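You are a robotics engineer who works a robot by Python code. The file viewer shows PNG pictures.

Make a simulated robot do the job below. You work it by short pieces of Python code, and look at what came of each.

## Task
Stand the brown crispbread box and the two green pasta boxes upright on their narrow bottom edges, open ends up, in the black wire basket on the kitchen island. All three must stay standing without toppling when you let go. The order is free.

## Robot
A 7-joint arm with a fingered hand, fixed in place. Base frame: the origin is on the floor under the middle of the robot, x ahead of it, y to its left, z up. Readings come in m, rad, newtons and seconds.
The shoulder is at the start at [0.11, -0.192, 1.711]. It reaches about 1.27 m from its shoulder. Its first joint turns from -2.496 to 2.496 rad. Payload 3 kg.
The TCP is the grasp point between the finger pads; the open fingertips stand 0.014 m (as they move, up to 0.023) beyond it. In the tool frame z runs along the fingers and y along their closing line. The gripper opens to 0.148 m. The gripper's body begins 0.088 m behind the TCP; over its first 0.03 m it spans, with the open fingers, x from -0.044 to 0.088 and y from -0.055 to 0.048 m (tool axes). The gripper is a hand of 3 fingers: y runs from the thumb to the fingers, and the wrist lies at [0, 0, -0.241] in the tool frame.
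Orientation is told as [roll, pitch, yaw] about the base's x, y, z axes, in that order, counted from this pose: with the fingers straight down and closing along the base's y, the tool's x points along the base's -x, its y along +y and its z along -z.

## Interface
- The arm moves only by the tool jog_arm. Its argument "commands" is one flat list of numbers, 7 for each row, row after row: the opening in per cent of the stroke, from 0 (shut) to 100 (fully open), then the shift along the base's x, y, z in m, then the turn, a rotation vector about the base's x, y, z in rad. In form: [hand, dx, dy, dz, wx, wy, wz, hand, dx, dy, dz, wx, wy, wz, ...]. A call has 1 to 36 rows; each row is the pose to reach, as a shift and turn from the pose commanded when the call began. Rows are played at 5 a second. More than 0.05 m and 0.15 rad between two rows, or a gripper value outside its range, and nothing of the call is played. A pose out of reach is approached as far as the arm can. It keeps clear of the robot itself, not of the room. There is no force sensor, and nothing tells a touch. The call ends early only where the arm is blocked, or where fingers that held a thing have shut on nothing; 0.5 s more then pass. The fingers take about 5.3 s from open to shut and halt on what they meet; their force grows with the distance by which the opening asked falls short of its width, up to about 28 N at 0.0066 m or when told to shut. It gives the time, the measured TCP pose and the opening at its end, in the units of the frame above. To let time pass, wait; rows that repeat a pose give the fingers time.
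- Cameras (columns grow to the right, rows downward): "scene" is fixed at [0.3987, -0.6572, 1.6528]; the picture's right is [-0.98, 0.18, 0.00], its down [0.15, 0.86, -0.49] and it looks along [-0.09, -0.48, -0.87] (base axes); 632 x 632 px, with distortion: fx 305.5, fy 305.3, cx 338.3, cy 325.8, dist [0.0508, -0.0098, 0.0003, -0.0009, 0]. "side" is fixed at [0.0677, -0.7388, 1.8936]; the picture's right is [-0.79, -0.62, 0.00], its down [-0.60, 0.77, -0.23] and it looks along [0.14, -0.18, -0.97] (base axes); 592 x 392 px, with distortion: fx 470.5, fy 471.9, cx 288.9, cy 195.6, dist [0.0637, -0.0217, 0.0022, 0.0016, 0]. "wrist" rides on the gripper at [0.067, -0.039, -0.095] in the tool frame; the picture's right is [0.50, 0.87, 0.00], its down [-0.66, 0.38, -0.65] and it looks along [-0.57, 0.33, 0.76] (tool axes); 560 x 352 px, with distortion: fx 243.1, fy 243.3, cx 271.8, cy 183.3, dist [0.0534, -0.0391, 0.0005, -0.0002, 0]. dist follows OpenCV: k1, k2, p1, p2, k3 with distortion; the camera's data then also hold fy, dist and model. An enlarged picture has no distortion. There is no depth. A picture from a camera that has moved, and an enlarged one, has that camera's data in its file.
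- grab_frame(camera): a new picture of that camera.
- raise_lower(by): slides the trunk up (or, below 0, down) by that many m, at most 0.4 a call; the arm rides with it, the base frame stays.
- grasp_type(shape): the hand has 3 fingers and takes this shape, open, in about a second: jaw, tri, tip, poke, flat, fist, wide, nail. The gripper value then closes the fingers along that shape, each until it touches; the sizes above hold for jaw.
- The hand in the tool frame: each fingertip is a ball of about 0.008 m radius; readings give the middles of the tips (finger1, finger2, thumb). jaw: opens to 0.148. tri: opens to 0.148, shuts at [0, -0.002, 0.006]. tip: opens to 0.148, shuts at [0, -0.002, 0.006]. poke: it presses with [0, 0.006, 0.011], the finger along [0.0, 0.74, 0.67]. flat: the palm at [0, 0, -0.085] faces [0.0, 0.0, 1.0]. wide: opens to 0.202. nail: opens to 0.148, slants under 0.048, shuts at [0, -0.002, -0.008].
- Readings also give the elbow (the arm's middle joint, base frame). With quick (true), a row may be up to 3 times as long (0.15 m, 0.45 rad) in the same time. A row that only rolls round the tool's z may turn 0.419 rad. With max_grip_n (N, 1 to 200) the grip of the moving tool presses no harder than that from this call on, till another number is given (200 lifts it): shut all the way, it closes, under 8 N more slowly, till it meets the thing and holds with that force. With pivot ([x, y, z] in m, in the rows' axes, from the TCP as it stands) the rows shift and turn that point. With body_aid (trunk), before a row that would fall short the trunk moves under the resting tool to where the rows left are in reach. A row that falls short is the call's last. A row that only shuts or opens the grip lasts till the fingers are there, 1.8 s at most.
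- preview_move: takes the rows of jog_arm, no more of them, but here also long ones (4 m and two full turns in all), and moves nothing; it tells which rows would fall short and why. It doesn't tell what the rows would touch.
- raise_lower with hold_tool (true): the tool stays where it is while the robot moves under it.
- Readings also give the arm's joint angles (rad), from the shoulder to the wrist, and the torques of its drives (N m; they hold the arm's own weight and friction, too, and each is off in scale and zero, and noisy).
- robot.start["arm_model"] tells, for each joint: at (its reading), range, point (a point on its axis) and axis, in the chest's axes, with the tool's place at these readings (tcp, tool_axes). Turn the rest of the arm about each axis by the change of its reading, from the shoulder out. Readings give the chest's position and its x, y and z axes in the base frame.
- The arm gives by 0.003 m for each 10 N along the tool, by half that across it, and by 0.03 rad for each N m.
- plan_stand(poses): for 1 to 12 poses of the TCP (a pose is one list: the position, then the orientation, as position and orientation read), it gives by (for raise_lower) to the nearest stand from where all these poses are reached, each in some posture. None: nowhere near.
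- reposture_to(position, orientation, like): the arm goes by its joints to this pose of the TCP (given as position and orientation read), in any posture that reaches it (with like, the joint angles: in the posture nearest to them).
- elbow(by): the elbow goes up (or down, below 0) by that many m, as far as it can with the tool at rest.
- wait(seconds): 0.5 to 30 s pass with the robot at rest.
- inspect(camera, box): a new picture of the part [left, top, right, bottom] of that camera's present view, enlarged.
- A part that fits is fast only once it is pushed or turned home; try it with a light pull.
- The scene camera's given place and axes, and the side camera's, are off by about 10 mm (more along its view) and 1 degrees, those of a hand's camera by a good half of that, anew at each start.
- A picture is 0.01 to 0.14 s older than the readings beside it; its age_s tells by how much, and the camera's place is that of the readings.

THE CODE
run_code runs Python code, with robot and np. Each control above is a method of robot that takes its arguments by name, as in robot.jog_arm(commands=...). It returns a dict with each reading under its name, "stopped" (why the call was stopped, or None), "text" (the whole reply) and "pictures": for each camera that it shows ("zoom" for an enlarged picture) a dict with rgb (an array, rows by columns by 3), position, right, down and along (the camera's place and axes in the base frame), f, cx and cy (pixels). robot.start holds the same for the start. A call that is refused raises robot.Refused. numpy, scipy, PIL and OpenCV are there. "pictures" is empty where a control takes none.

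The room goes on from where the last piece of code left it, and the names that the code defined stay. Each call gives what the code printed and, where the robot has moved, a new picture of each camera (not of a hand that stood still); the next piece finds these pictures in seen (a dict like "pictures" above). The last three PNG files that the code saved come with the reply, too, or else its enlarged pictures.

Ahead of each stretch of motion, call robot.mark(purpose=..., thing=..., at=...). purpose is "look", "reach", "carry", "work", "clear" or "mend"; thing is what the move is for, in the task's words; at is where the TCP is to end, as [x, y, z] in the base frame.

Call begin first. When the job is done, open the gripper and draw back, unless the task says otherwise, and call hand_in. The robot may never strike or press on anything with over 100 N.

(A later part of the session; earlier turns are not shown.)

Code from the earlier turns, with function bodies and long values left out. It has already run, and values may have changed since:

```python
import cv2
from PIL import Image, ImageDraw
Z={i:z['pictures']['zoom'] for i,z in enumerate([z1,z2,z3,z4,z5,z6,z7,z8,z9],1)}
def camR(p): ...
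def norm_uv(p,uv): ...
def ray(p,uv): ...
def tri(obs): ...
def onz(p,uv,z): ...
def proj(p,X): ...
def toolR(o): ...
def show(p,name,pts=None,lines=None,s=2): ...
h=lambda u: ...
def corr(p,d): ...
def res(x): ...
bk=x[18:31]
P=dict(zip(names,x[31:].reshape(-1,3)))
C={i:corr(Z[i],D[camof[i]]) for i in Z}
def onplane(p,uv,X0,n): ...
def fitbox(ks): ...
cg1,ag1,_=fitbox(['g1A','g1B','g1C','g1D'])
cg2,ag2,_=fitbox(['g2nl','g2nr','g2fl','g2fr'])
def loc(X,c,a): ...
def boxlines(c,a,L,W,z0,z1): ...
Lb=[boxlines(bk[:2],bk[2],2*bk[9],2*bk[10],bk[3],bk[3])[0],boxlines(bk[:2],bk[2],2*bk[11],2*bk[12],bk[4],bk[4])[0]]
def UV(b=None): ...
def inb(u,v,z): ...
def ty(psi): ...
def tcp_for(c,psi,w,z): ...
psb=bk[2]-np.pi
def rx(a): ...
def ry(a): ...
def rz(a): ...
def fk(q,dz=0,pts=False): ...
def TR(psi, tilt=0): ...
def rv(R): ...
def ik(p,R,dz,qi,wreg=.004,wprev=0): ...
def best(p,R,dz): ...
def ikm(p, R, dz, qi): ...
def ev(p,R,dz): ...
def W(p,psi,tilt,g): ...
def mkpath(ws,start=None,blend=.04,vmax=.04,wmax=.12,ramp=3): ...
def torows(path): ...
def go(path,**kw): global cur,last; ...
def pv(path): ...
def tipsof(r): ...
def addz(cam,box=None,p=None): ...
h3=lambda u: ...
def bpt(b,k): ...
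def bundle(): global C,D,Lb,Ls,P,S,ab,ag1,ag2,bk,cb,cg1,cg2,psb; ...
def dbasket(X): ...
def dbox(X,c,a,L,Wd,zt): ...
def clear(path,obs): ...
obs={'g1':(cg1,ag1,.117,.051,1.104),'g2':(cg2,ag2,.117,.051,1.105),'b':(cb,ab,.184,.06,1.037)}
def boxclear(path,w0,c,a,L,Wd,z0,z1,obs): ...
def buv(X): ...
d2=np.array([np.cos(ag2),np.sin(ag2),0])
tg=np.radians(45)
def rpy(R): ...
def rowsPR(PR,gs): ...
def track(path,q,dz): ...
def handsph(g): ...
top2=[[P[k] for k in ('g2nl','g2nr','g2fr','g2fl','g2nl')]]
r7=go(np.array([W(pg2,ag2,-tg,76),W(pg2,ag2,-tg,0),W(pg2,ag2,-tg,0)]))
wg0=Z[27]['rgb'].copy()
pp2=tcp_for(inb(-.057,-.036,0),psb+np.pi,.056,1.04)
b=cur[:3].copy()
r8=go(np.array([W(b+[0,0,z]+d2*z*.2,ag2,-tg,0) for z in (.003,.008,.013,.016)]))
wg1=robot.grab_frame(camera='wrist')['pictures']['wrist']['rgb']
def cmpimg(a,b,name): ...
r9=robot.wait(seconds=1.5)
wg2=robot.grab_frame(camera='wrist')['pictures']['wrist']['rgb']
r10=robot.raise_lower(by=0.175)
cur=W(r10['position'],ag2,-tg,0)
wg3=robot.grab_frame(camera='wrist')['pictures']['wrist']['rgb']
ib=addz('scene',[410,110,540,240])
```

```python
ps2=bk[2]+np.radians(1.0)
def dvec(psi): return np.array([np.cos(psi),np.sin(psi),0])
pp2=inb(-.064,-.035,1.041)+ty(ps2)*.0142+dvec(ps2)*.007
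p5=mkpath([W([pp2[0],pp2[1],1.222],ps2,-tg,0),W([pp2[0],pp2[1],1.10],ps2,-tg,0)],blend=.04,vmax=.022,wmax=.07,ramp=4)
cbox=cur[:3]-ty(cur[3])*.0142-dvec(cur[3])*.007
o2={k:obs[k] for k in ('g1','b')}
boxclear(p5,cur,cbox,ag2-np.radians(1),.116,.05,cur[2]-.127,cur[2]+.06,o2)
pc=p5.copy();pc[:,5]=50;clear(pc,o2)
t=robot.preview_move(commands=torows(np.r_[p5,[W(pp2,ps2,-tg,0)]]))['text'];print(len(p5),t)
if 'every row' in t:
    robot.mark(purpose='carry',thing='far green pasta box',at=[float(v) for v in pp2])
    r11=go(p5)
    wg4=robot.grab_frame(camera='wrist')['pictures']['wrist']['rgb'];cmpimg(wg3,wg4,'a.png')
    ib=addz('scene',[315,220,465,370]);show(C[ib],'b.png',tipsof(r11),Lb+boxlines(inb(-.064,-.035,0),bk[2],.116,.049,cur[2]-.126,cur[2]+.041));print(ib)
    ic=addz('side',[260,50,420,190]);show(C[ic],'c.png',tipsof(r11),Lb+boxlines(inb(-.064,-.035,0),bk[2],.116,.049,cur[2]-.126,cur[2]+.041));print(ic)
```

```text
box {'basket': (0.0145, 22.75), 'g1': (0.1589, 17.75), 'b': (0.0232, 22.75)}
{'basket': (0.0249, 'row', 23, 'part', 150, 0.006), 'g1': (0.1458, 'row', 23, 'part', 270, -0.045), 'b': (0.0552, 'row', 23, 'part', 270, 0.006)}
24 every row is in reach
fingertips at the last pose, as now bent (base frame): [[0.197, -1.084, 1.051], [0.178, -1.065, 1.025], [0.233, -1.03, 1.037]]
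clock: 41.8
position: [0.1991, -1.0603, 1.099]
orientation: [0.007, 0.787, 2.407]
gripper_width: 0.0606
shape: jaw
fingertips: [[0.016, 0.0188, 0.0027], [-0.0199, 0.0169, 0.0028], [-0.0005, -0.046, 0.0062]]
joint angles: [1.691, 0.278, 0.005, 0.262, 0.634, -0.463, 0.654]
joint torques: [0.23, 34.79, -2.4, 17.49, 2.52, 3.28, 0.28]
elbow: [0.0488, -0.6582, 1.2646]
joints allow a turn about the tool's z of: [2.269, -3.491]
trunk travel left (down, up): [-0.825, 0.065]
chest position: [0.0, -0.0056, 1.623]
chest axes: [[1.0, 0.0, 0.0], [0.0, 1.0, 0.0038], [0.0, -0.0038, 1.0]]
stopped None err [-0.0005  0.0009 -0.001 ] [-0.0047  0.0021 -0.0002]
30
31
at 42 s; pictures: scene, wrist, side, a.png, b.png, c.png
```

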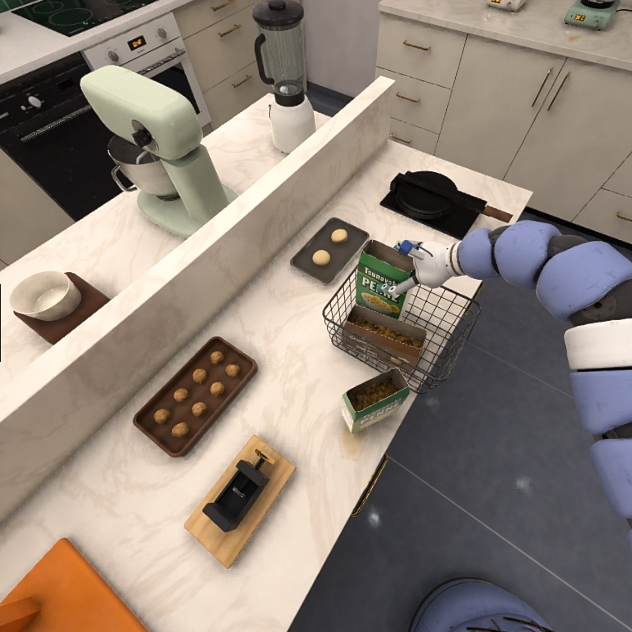

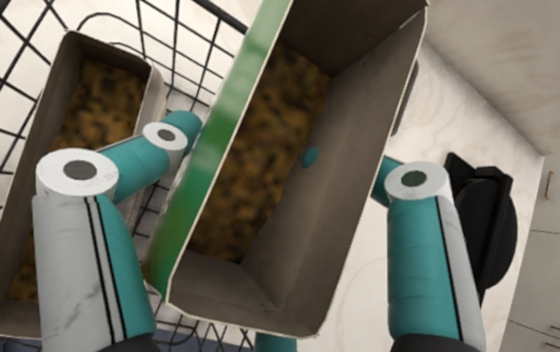

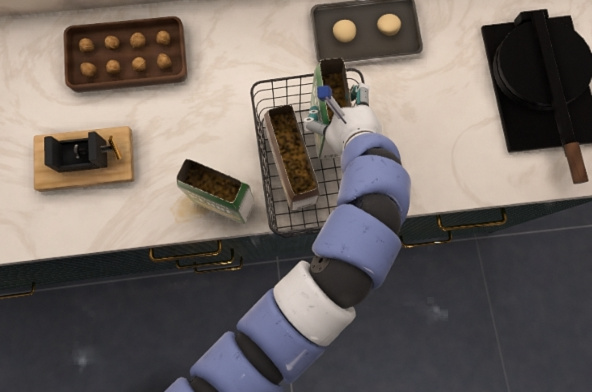

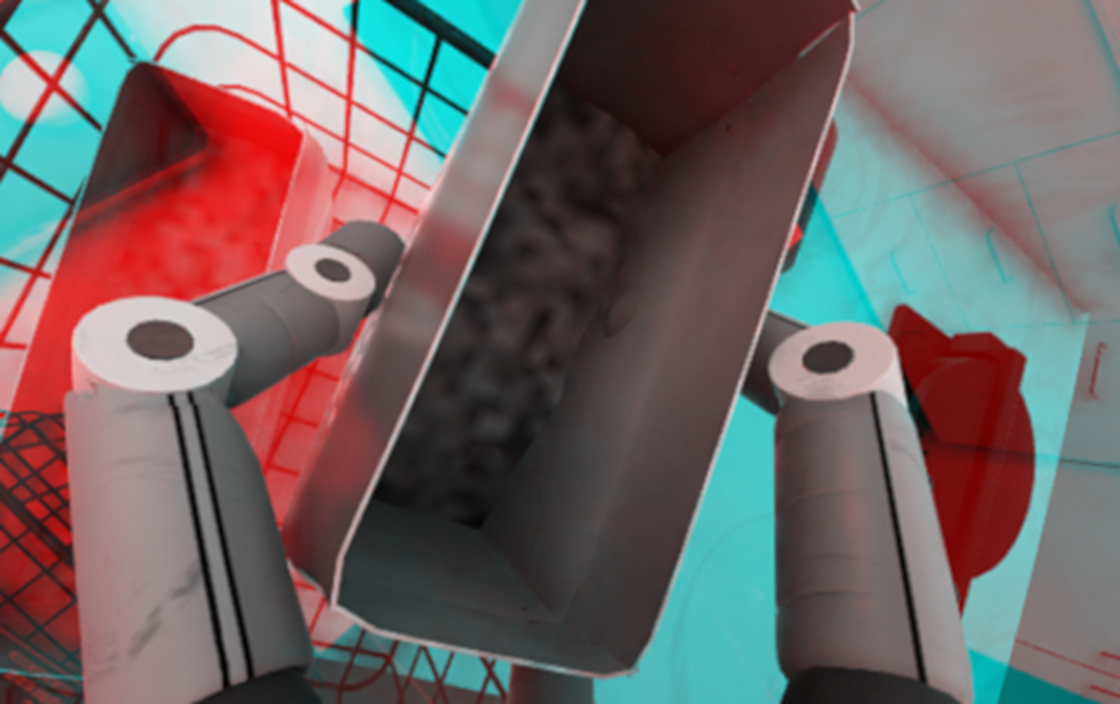

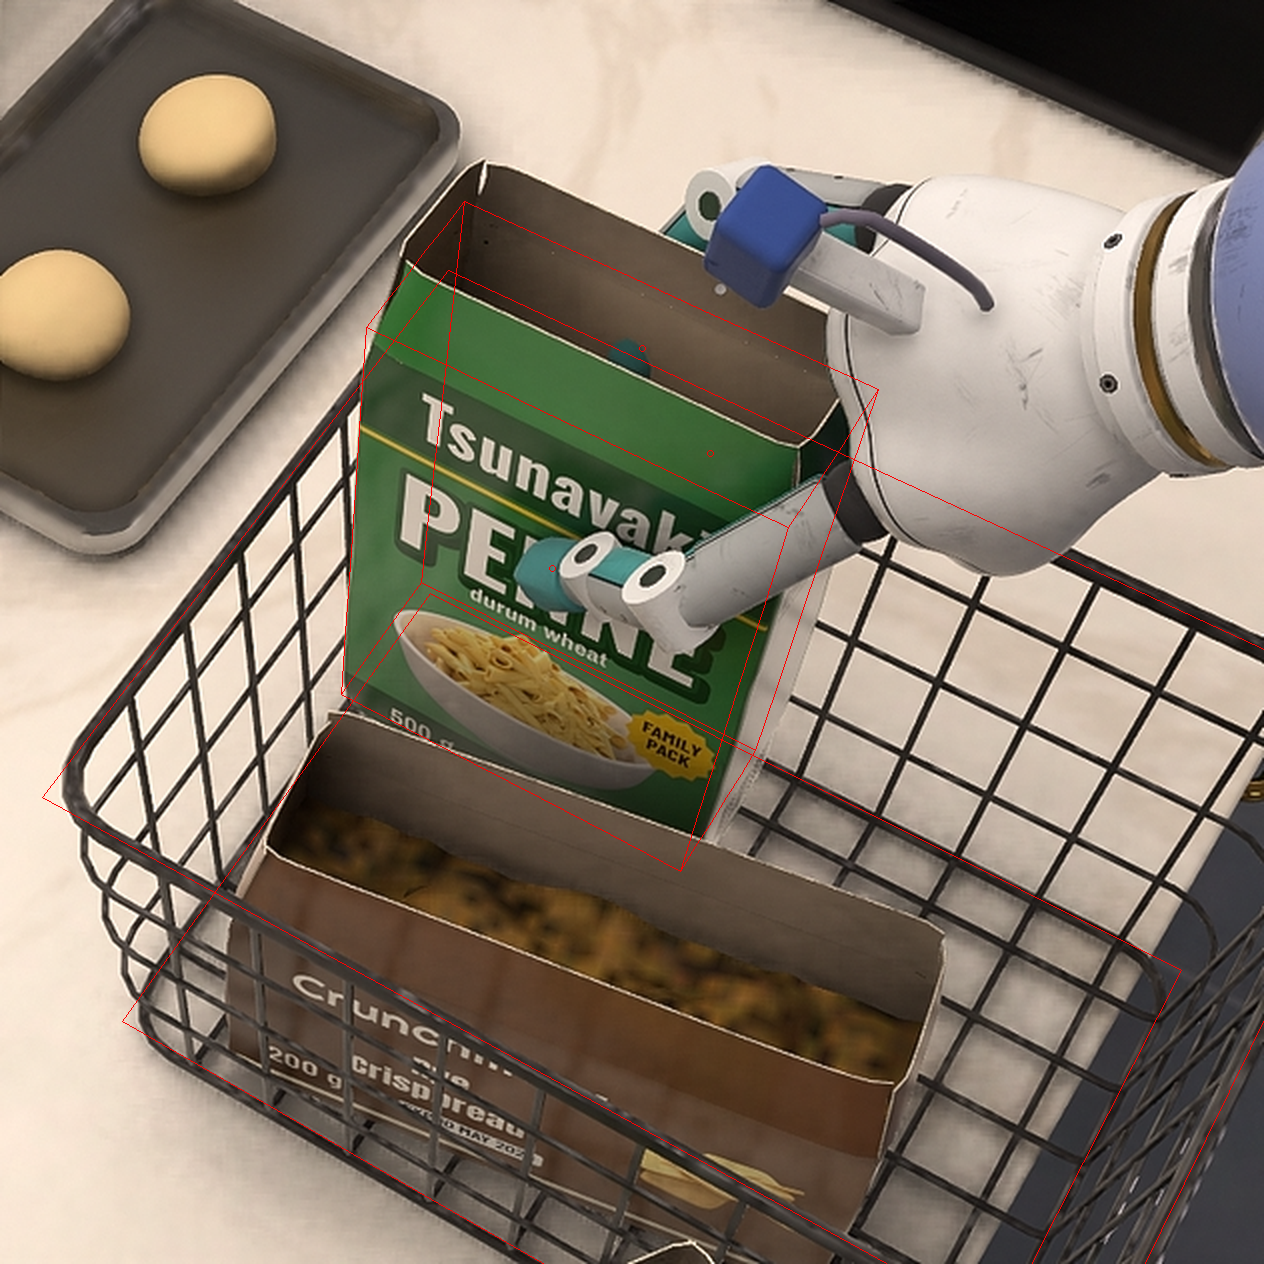

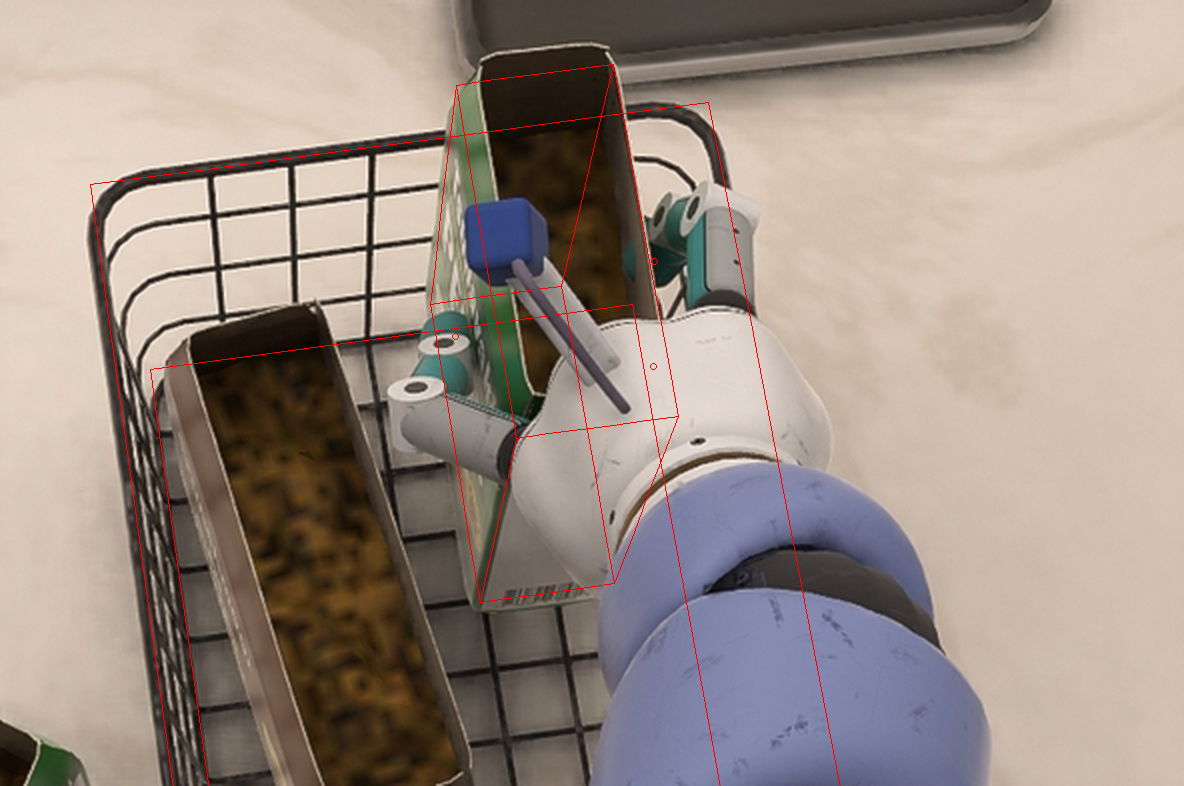

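```python
U,V=UV()
print([buv(onplane(C[30],h(u),inb(0,-.011,0),V)) for u in [(345,680),(374,340),(797,505),(700,835)]])
pp2=np.r_[(cur[:3]-U*.0035)[:2],1.041]
robot.mark(purpose='carry',thing='far green pasta box',at=[float(v) for v in pp2])
f=np.array([.1,.3,.52,.72,.86,.95,1.])
r12=go(np.array([W(cur[:3]+(pp2-cur[:3])*s,ps2,-tg,0) for s in f]))
wg5=robot.grab_frame(camera='wrist')['pictures']['wrist']['rgb'];cmpimg(wg4,wg5,'a.png')
ic=addz('side',[270,60,400,190]);show(C[ic],'c.png');print(ic)
```

```text
[array([-0.1213, -0.011 ,  0.9818]), array([-0.1199, -0.011 ,  1.137 ]), array([-0.0059, -0.011 ,  1.1494]), array([-0.0039, -0.011 ,  0.9964])]
clock: 43.6
position: [0.201, -1.0635, 1.0417]
orientation: [0.0, 0.781, 2.403]
gripper_width: 0.0606
shape: jaw
fingertips: [[0.016, 0.0188, 0.0027], [-0.0199, 0.0169, 0.0028], [-0.0005, -0.046, 0.0062]]
joint angles: [1.686, 0.286, 0.002, 0.209, 0.656, -0.414, 0.548]
joint torques: [0.7, 31.56, -2.24, 14.58, 2.21, 2.23, 0.26]
elbow: [0.0558, -0.6584, 1.2543]
joints allow a turn about the tool's z of: [2.443, -3.491]
trunk travel left (down, up): [-0.825, 0.065]
chest position: [-0.0001, -0.0053, 1.623]
chest axes: [[1.0, 0.0, 0.0], [0.0, 1.0, 0.0036], [0.0, -0.0036, 1.0]]
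stopped None err [-0.0012  0.0001  0.0007] [0.003  0.0033 0.0007]
32
at 44 s; pictures: scene, wrist, side, a.png, c.png
```

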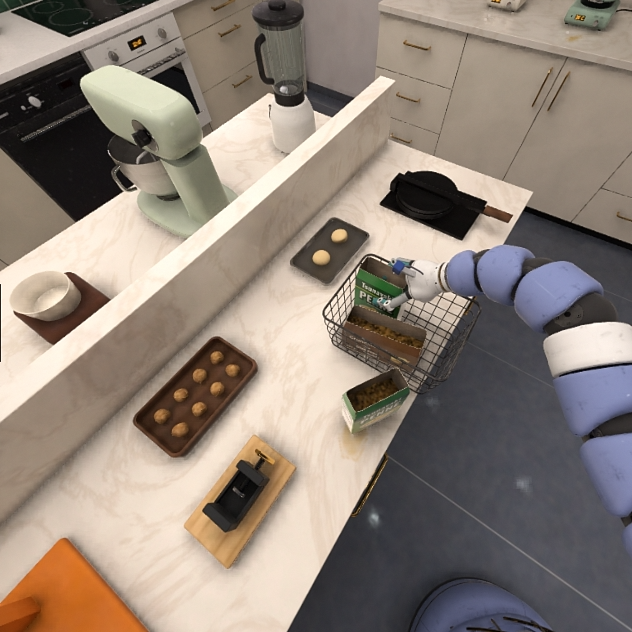

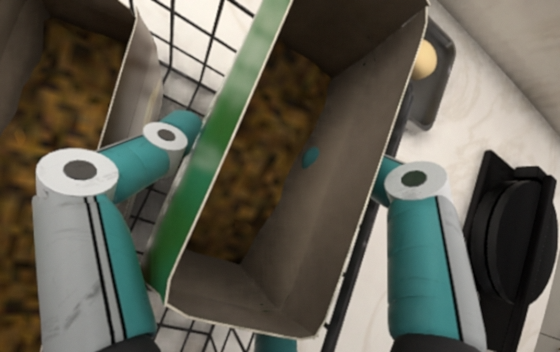

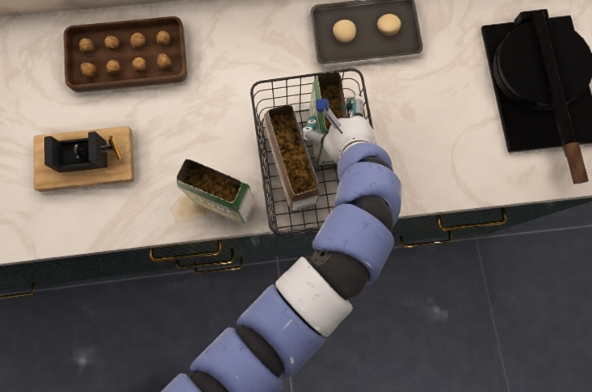

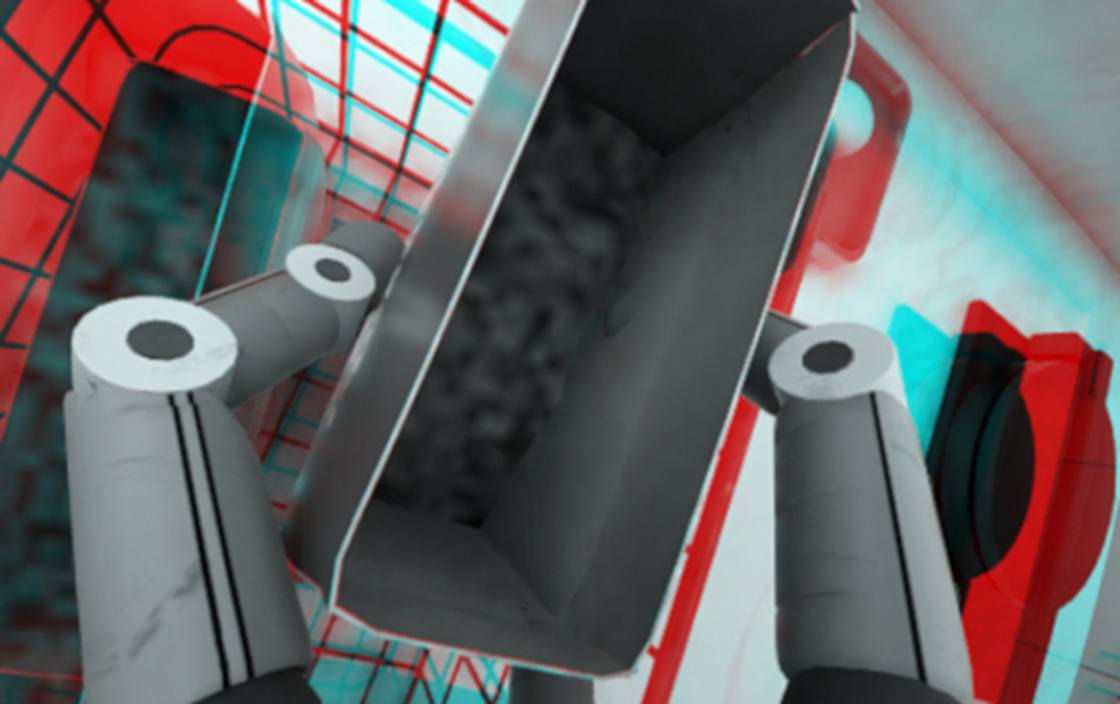

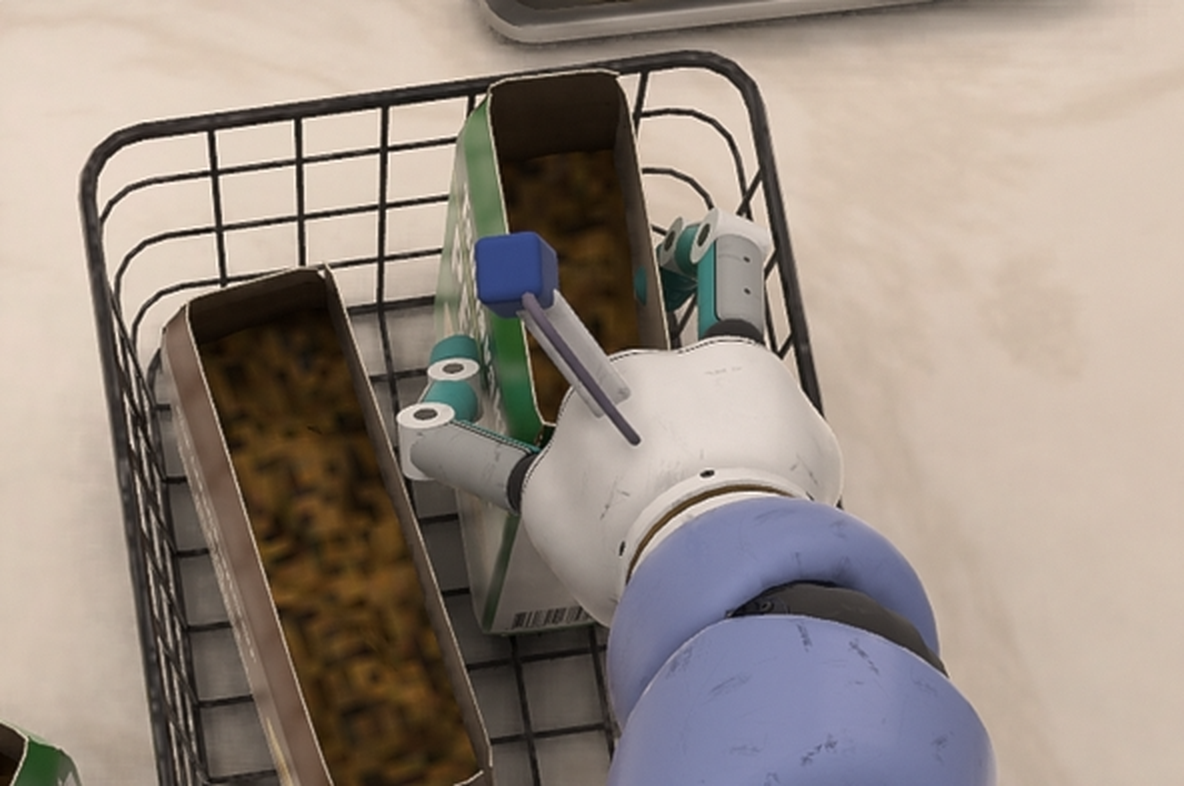

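```python
c2=inb(-.066,-.0355,0);obs['g2']=(c2,bk[2],.117,.05,1.107)
q12=np.array(r12['joint angles']);ps1=ag1+np.pi
for t in (15,20,25,30):
  for z,g,a in [(1.05,70,0),(1.055,66,0),(1.055,70,-.004)]:
    tt=-np.radians(t);p=np.r_[cg1[:2],z]+ty(ps1)*.0115+dvec(ps1)*a
    print(t,z,g,a,end=' ');clear([W(p+[0,0,dz],ps1,tt,g) for dz in np.linspace(.1,0,21)],{'g1':obs['g1']})
for t in (15,20,25,30):
    tt=-np.radians(t);p=np.r_[cg1[:2],1.052]+ty(ps1)*.0115
    pp1=inb(.063,-.04,1.057)+ty(bk[2])*.014
    print(t,'place',end=' ');clear([W(pp1+[0,0,dz],bk[2],tt,62) for dz in np.linspace(.1,0,21)],{k:obs[k] for k in ('g2','b')})
    for dz in (0,.06):
        pa=mkpath([W(cur[:3]+[0,0,.13]+U*.03,ps2,-tg,64),W(p+[0,0,.11],ps1,tt,70),W(p,ps1,tt,70)],vmax=.02)
        Q,e=track(pa,q12,dz)
        pc=mkpath([W(p+[0,0,.175],ps1,tt,0),W(pp1+[0,0,.17],bk[2],tt,0),W(pp1,bk[2],tt,0)],start=pa[-1],vmax=.02)
        Q2,e2=track(pc,Q[-1],dz);print('  dz',dz,round(e,4),np.round(Q[-1],2),round(e2,4),np.round(np.abs(Q2).max(0),2))
```

```text
15 1.05 70 0 {'basket': (0.008, 'row', 20, 'part', 150, -0.03), 'g1': (0.0072, 'row', 20, 'part', 150, -0.015)}
15 1.055 66 0 {'basket': (0.0117, 'row', 20, 'part', 150, -0.03), 'g1': (0.006, 'row', 17, 'part', 150, -0.015)}
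15 1.055 70 -0.004 {'basket': (0.0133, 'row', 20, 'part', 150, -0.03), 'g1': (0.0072, 'row', 20, 'part', 150, -0.015)}
20 1.05 70 0 {'basket': (0.0045, 'row', 20, 'part', 150, -0.037), 'g1': (0.0072, 'row', 20, 'part', 150, -0.015)}
20 1.055 66 0 {'basket': (0.0084, 'row', 20, 'part', 150, -0.037), 'g1': (0.006, 'row', 16, 'part', 150, -0.015)}
20 1.055 70 -0.004 {'basket': (0.0102, 'row', 20, 'part', 150, -0.037), 'g1': (0.0072, 'row', 20, 'part', 150, -0.015)}
25 1.05 70 0 {'basket': (0.0007, 'row', 20, 'part', 150, -0.045), 'g1': (0.0072, 'row', 20, 'part', 150, -0.015)}
25 1.055 66 0 {'basket': (0.0042, 'row', 20, 'part', 150, -0.037), 'g1': (0.006, 'row', 15, 'part', 150, -0.015)}
25 1.055 70 -0.004 {'basket': (0.0063, 'row', 20, 'part', 150, -0.037), 'g1': (0.0072, 'row', 20, 'part', 150, -0.015)}
30 1.05 70 0 {'basket': (-0.0035, 'row', 20, 'part', 150, -0.045), 'g1': (0.0072, 'row', 20, 'part', 150, -0.015)}
30 1.055 66 0 {'basket': (-0.0004, 'row', 20, 'part', 150, -0.045), 'g1': (0.006, 'row', 14, 'part', 150, -0.015)}
30 1.055 70 -0.004 {'basket': (0.0019, 'row', 20, 'part', 150, -0.045), 'g1': (0.0072, 'row', 20, 'part', 150, -0.015)}
15 place {'basket': (0.0121, 'row', 20, 'part', 150, -0.015), 'g2': (0.0234, 'row', 17, 'part', 30, 0.006), 'b': (0.0056, 'row', 20, 'part', 270, 0.006)}
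  dz 0 0.0004 [ 0.84  0.19  0.53  0.3   1.17 -0.63  0.21] 0.0264 [1.   0.36 0.63 0.35 1.43 0.68 0.67]
  dz 0.06 0.0003 [ 0.96  0.19  0.41  0.3   0.96 -0.62  0.16] 0.0001 [1.03 0.34 0.63 0.35 1.32 0.68 0.62]
20 place {'basket': (0.011, 'row', 20, 'part', 150, -0.022), 'g2': (0.024, 'row', 20, 'part', 30, 0.006), 'b': (0.0058, 'row', 20, 'part', 270, 0.006)}
  dz 0 0.0003 [ 0.92  0.2   0.49  0.3   1.2  -0.63  0.18] 0.0178 [1.02 0.33 0.63 0.33 1.48 0.68 0.71]
  dz 0.06 0.0003 [ 1.04  0.2   0.37  0.3   0.99 -0.62  0.12] 0.0001 [1.1  0.31 0.61 0.35 1.35 0.68 0.66]
25 place {'basket': (0.0083, 'row', 20, 'part', 150, -0.045), 'g2': (0.0248, 'row', 19, 'part', 30, 0.006), 'b': (0.006, 'row', 20, 'part', 270, 0.006)}
  dz 0 0.0003 [ 1.    0.2   0.45  0.3   1.22 -0.63  0.15] 0.0104 [1.04 0.3  0.63 0.33 1.53 0.68 0.73]
  dz 0.06 0.0003 [ 1.13  0.2   0.33  0.3   1.   -0.62  0.07] 0.0001 [1.18 0.28 0.59 0.35 1.37 0.68 0.7 ]
30 place {'basket': (0.003, 'row', 20, 'part', 150, -0.045), 'g2': (0.0259, 'row', 19, 'part', 30, 0.006), 'b': (0.0062, 'row', 20, 'part', 270, 0.006)}
  dz 0 0.0003 [ 1.08  0.21  0.41  0.29  1.24 -0.63  0.11] 0.0045 [1.11 0.28 0.63 0.33 1.57 0.68 0.75]
  dz 0.06 0.0003 [ 1.21  0.21  0.28  0.29  1.01 -0.62  0.03] 0.0001 [1.26 0.25 0.56 0.34 1.38 0.68 0.74]
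at 44 s; pictures: none, as the robot has not moved
```

```python
b=cur[:3]+[0,0,-.0015]
robot.mark(purpose='clear',thing='far green pasta box',at=[float(v) for v in b+[0,0,.06]])
r13=go(np.array([W(b,ps2,-tg,0),W(b,ps2,-tg,64)]))
ic=addz('side',[270,60,400,190]);show(C[ic],'c.png');print(ic)
ib=addz('scene',[315,220,465,370]);show(C[ib],'b.png',tipsof(r13),boxlines(c2,bk[2],.117,.049,.917,1.083));print(ib)
clear([W(b+[0,0,dz],ps2,-tg,64) for dz in np.linspace(0,.14,29)],obs)
```

```text
clock: 49.8
position: [0.2022, -1.0631, 1.0397]
orientation: [-0.004, 0.786, 2.401]
gripper_width: 0.1002
shape: jaw
fingertips: [[0.0483, 0.028, 0.0061], [-0.0484, 0.0281, 0.0064], [-0.0008, -0.065, 0.0053]]
joint angles: [1.688, 0.286, 0.002, 0.206, 0.66, -0.41, 0.539]
joint torques: [0.07, 22.47, -1.44, 6.72, 1.45, 1.11, 0.29]
elbow: [0.0531, -0.6631, 1.2519]
joints allow a turn about the tool's z of: [2.443, -3.491]
trunk travel left (down, up): [-0.825, 0.065]
chest position: [-0.0, -0.0057, 1.6237]
chest axes: [[1.0, 0.0, 0.0001], [0.0, 1.0, 0.0031], [-0.0001, -0.0031, 1.0]]
stopped None err [0.     0.0005 0.0002] [ 0.0017 -0.0024  0.0015]
33
34
{'basket': (0.0078, 'row', 0, 'part', 150, -0.045), 'g1': (0.1367, 'row', 0, 'part', 270, -0.045), 'g2': (0.001, 'row', 0, 'part', 270, -0.08), 'b': (0.0101, 'row', 0, 'part', 270, -0.01)}
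at 50 s; pictures: scene, wrist, side, c.png, b.png
```

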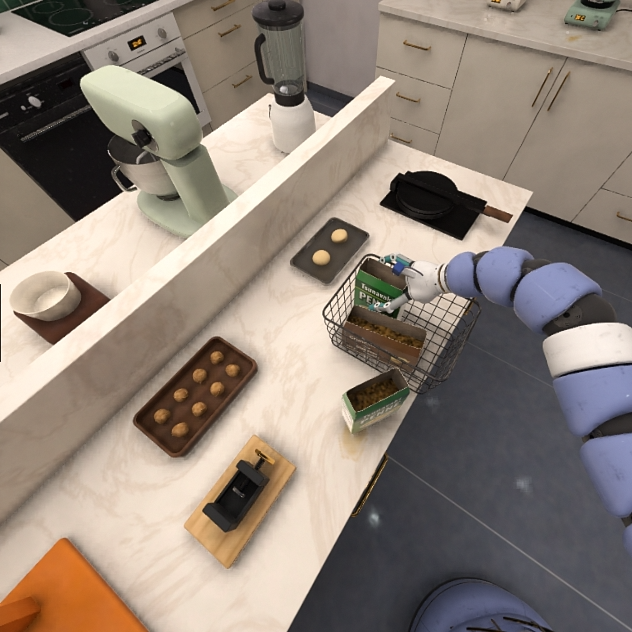

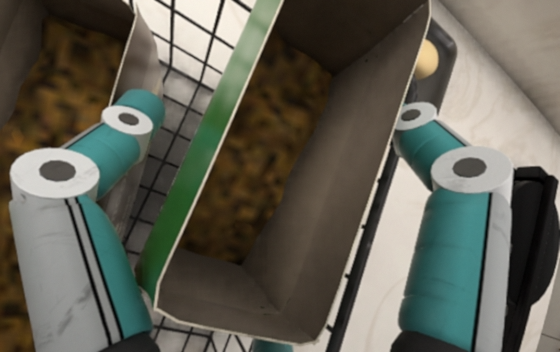

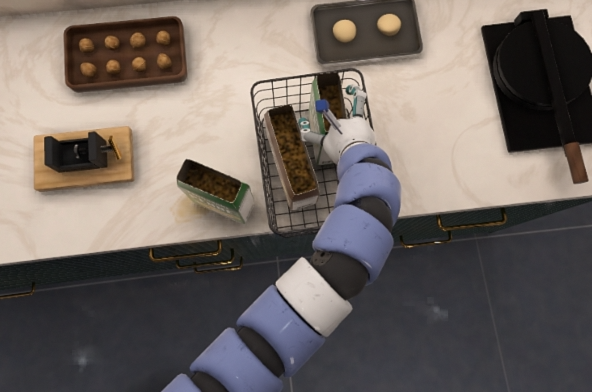

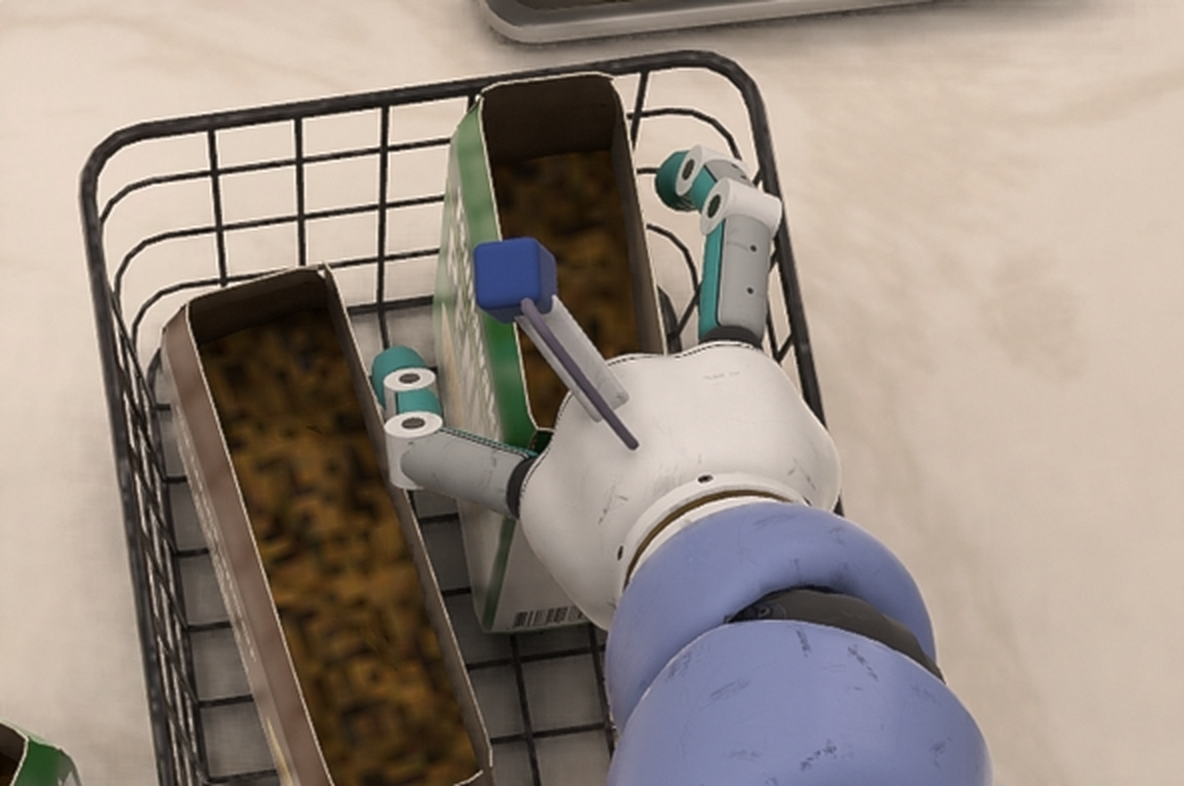

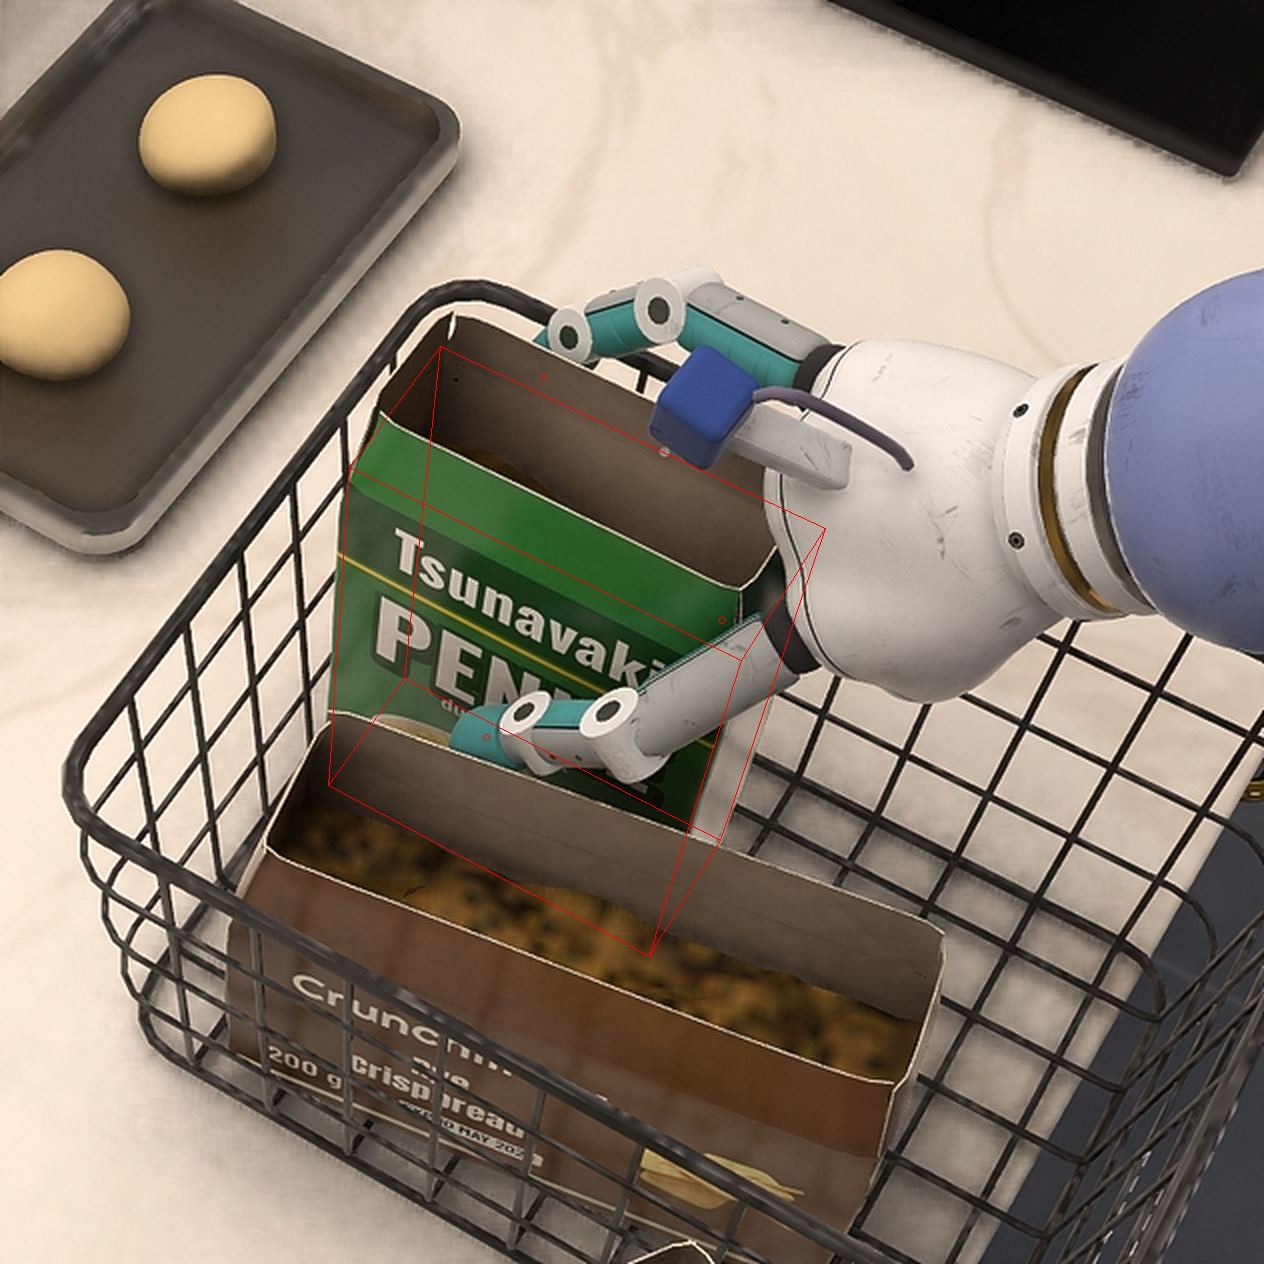

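```python
robot.mark(purpose='clear',thing='far green pasta box',at=[float(v) for v in cur[:3]+[0,0,.06]])
r14=robot.raise_lower(by=0.06);print(r14['text'])
cur=W(r14['position'],ps2,-tg,64)
t1=-np.radians(20)
pg1=np.r_[cg1[:2],1.054]+ty(ps1)*.0112+dvec(ps1)*(-.002)
p6=mkpath([W(np.r_[cur[:2],1.19]+U*.02,ps2,-tg,66),W(np.r_[pg1[:2],1.185],ps1,t1,72),W(np.r_[pg1[:2],1.15],ps1,t1,72)],blend=[.035,.05],vmax=.035,wmax=.12)
clear(p6,obs)
t=robot.preview_move(commands=torows(np.r_[p6,[W(pg1,ps1,t1,70)]]))['text'];print(len(p6),t)
if 'every row' in t:
    robot.mark(purpose='reach',thing='near green pasta box',at=[float(v) for v in pg1])
    r15=go(p6)
    top1=[[P[k] for k in ('g1A','g1B','g1C','g1D','g1A')]]
    ia=addz('wrist',p=robot.grab_frame(camera='wrist')['pictures']['wrist']);show(C[ia],'a.png',None,top1+Lb);print(ia)
    ib=addz('scene',[310,260,490,440]);show(C[ib],'b.png',tipsof(r15),top1);print(ib)
```

```text
clock: 51.3
position: [0.2012, -1.063, 1.0995]
orientation: [-0.002, 0.784, 2.401]
gripper_width: 0.0977
shape: jaw
fingertips: [[0.0483, 0.028, 0.0061], [-0.0484, 0.0281, 0.0064], [-0.0009, -0.0547, 0.0058]]
joint angles: [1.581, 0.286, 0.077, 0.204, 0.754, -0.41, 0.543]
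joint torques: [0.43, 22.08, 0.53, 5.96, 1.29, 0.66, 0.26]
elbow: [0.0549, -0.6613, 1.3144]
trunk travel left (down, up): [-0.885, 0.005]
chest position: [-0.0007, -0.0053, 1.6805]
chest axes: [[1.0, 0.0003, 0.0], [-0.0003, 1.0, 0.0033], [0.0, -0.0033, 1.0]]
{'basket': (0.0205, 'row', 0, 'part', 150, 0.006), 'g1': (0.0247, 'row', 14, 'part', 150, 0.006), 'g2': (0.009, 'row', 0, 'part', 150, -0.01), 'b': (0.0592, 'row', 0, 'part', 270, 0.006)}
15 every row is in reach
fingertips at the last pose, as now bent (base frame): [[0.354, -0.835, 1.065], [0.267, -0.859, 1.032], [0.289, -0.767, 1.049]]
clock: 55.5
position: [0.3026, -0.8212, 1.1499]
orientation: [-0.001, 0.349, -2.876]
gripper_width: 0.105
shape: jaw
fingertips: [[0.0522, 0.0301, 0.0066], [-0.0519, 0.0298, 0.0052], [-0.0001, -0.0611, 0.006]]
joint angles: [1.108, 0.218, 0.393, 0.358, 1.117, -0.686, 0.283]
joint torques: [0.95, 17.94, 5.5, 4.24, 1.01, 0.33, 0.24]
elbow: [0.0883, -0.6164, 1.3632]
joints allow a turn about the tool's z of: [2.793, -3.142]
trunk travel left (down, up): [-0.883, 0.007]
chest position: [0.0013, -0.0045, 1.6819]
chest axes: [[1.0, 0.0, -0.0003], [0.0, 1.0, 0.003], [0.0003, -0.003, 1.0]]
stopped None err [ 0.0015 -0.0011 -0.0001] [ 0.0009  0.0003 -0.0004]
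35
36
at 56 s; pictures: scene, wrist, side, a.png, b.png
```

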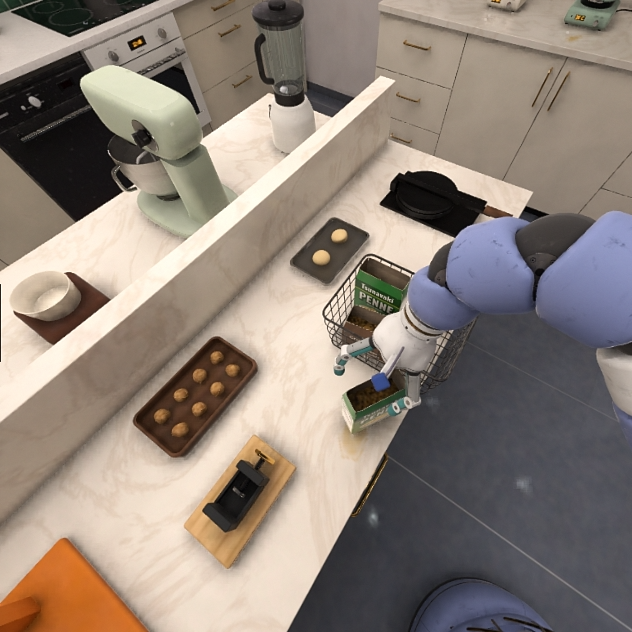

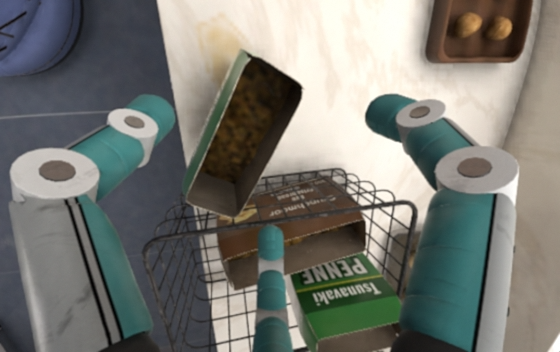

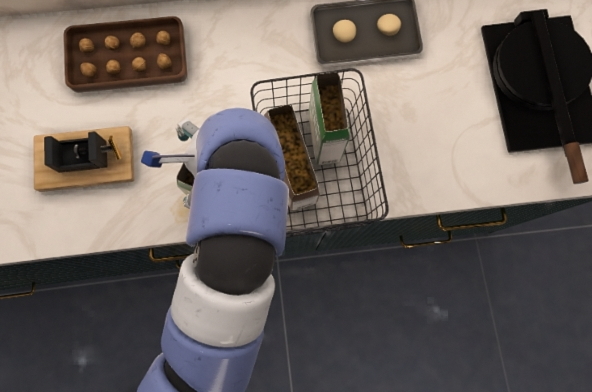

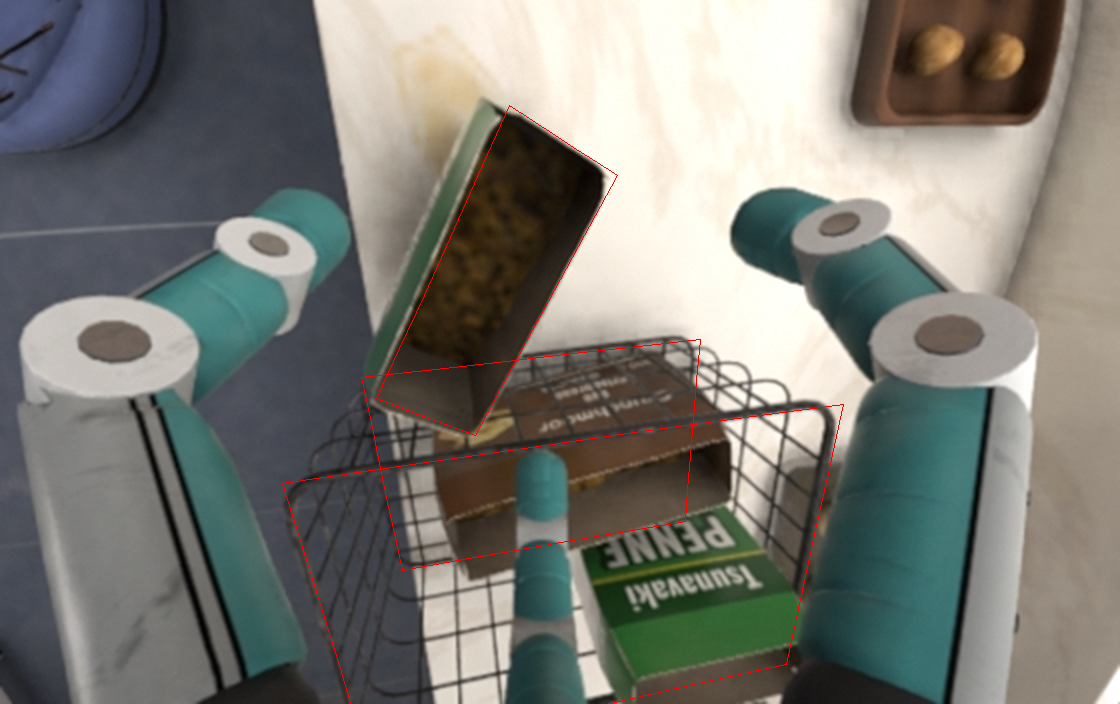

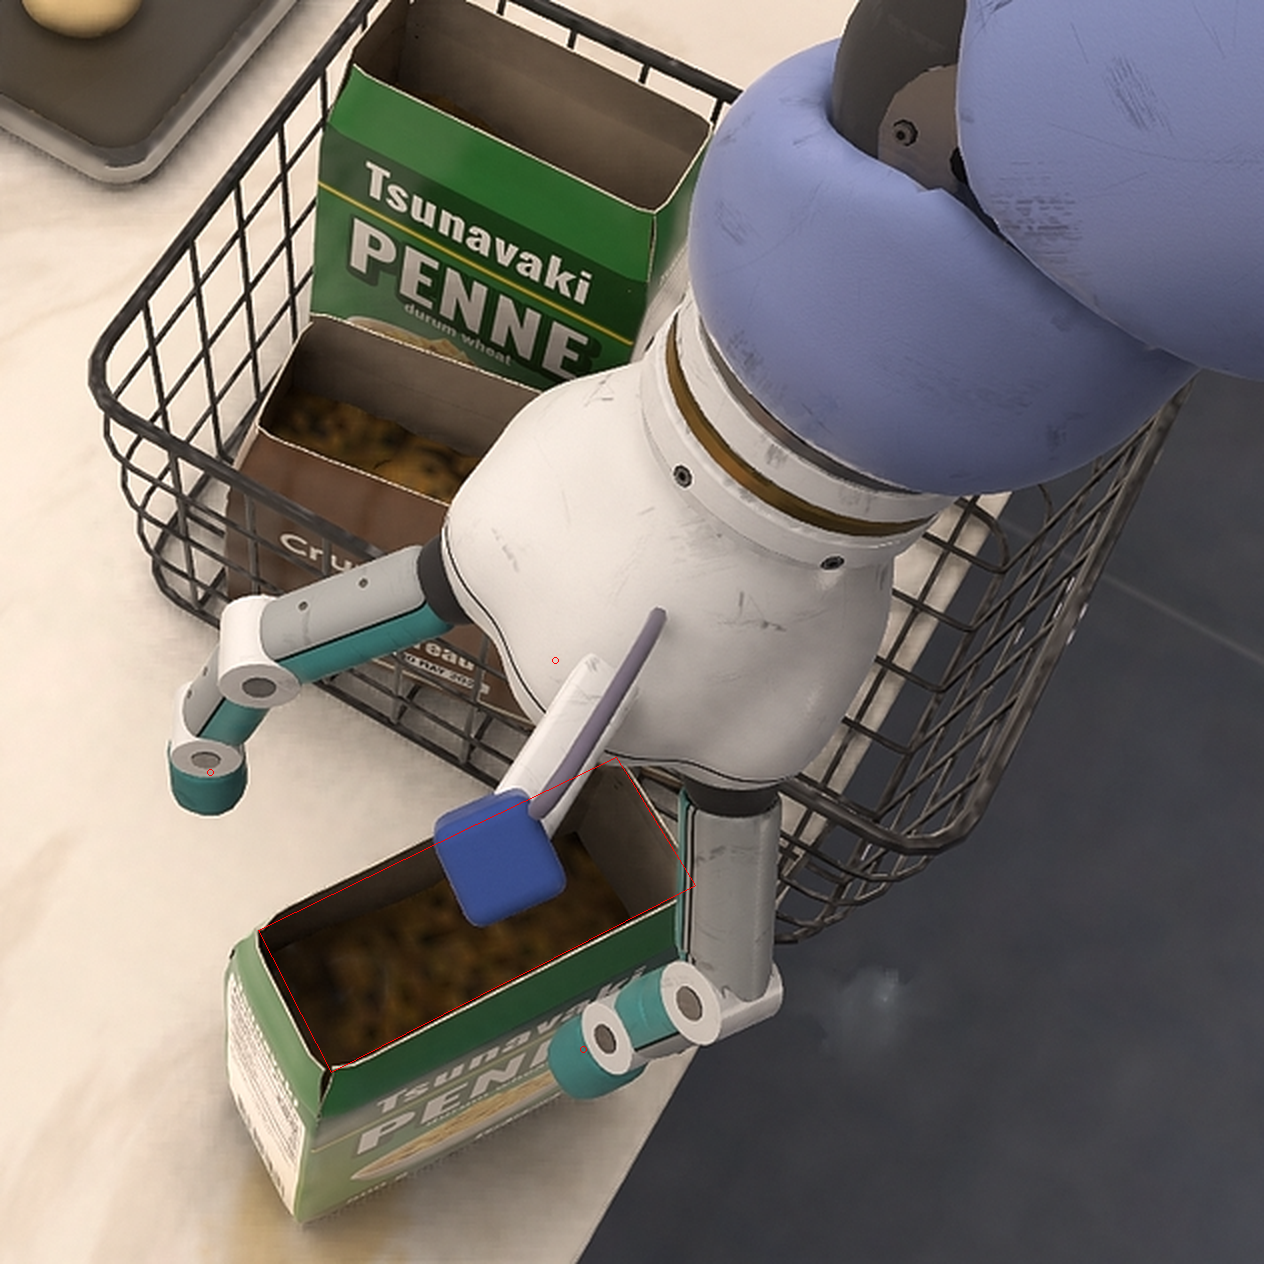

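```python
ic=addz('side',[250,62,400,242]);print(ic)
c1=inb(.063,-.04,0)
show(C[ic],'c.png',None,Lb+boxlines(c2,bk[2],.117,.049,.917,1.08)+boxlines(c1,bk[2],.117,.049,.917,.917),s=3)
print([loc(onz(C[35],h(u),1.102),cg1,ag1) for u in [(503,110),(607,176),(471,434),(373,400)]])
pg1=np.r_[cg1[:2],1.052]+ty(ps1)*.011+dvec(ps1)*(-.001)
p7=mkpath([W(pg1,ps1,t1,69)],vmax=.025);clear(p7,obs)
pp1=inb(.063,-.04,1.056)+ty(ps2)*.0142+dvec(ps2)*(-.001)
o3={k:obs[k] for k in ('g2','b')}
for off in ([0,0],[.01,-.012],[.025,-.025]):
    p8=mkpath([W(np.r_[pg1[:2]+off,1.228],ps1-.08,t1,0),W(np.r_[pp1[:2],1.228]+U*.004,ps2,t1,0),W(np.r_[pp1[:2],1.12]+U*.002,ps2,t1,0)],start=p7[-1],blend=.025,vmax=.022,wmax=.07,ramp=4)
    boxclear(p8,p7[-1],cg1-ty(ps1)*.003,ag1,.118,.05,.911,1.1,o3)
    print(len(p8));pv(np.r_[p7[-1:],p8[-34:],[W(pp1,ps2,t1,0)]])
```

```text
37
[array([0.0509, 0.021 , 1.102 ]), array([ 0.0509, -0.0168,  1.102 ]), array([-0.0528, -0.0175,  1.102 ]), array([-0.0532,  0.0203,  1.102 ])]
{'basket': (0.0068, 'row', 6, 'part', 150, -0.037), 'g1': (0.0064, 'row', 6, 'part', 150, -0.015), 'g2': (0.1289, 'row', 6, 'part', 150, -0.045), 'b': (0.0571, 'row', 6, 'part', 150, -0.045)}
box {'basket': (0.0126, 27.75), 'g2': (0.0102, 19.25), 'b': (0.0168, 27.75)}
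29
31 every row is in reach
fingertips at the last pose, as now bent (base frame): [[0.127, -1.04, 1.068], [0.055, -0.974, 1.033], [0.152, -0.94, 1.051]]
box {'basket': (0.0126, 27.75), 'g2': (0.0074, 19.25), 'b': (0.0168, 27.75)}
29
31 every row is in reach
fingertips at the last pose, as now bent (base frame): [[0.127, -1.04, 1.068], [0.055, -0.974, 1.033], [0.152, -0.94, 1.051]]
box {'basket': (0.0126, 27.75), 'g2': (0.0047, 19.25), 'b': (0.0168, 27.75)}
29
31 every row is in reach
fingertips at the last pose, as now bent (base frame): [[0.127, -1.04, 1.068], [0.055, -0.974, 1.033], [0.152, -0.94, 1.051]]
at 56 s; pictures: scene, wrist, side, c.png
```

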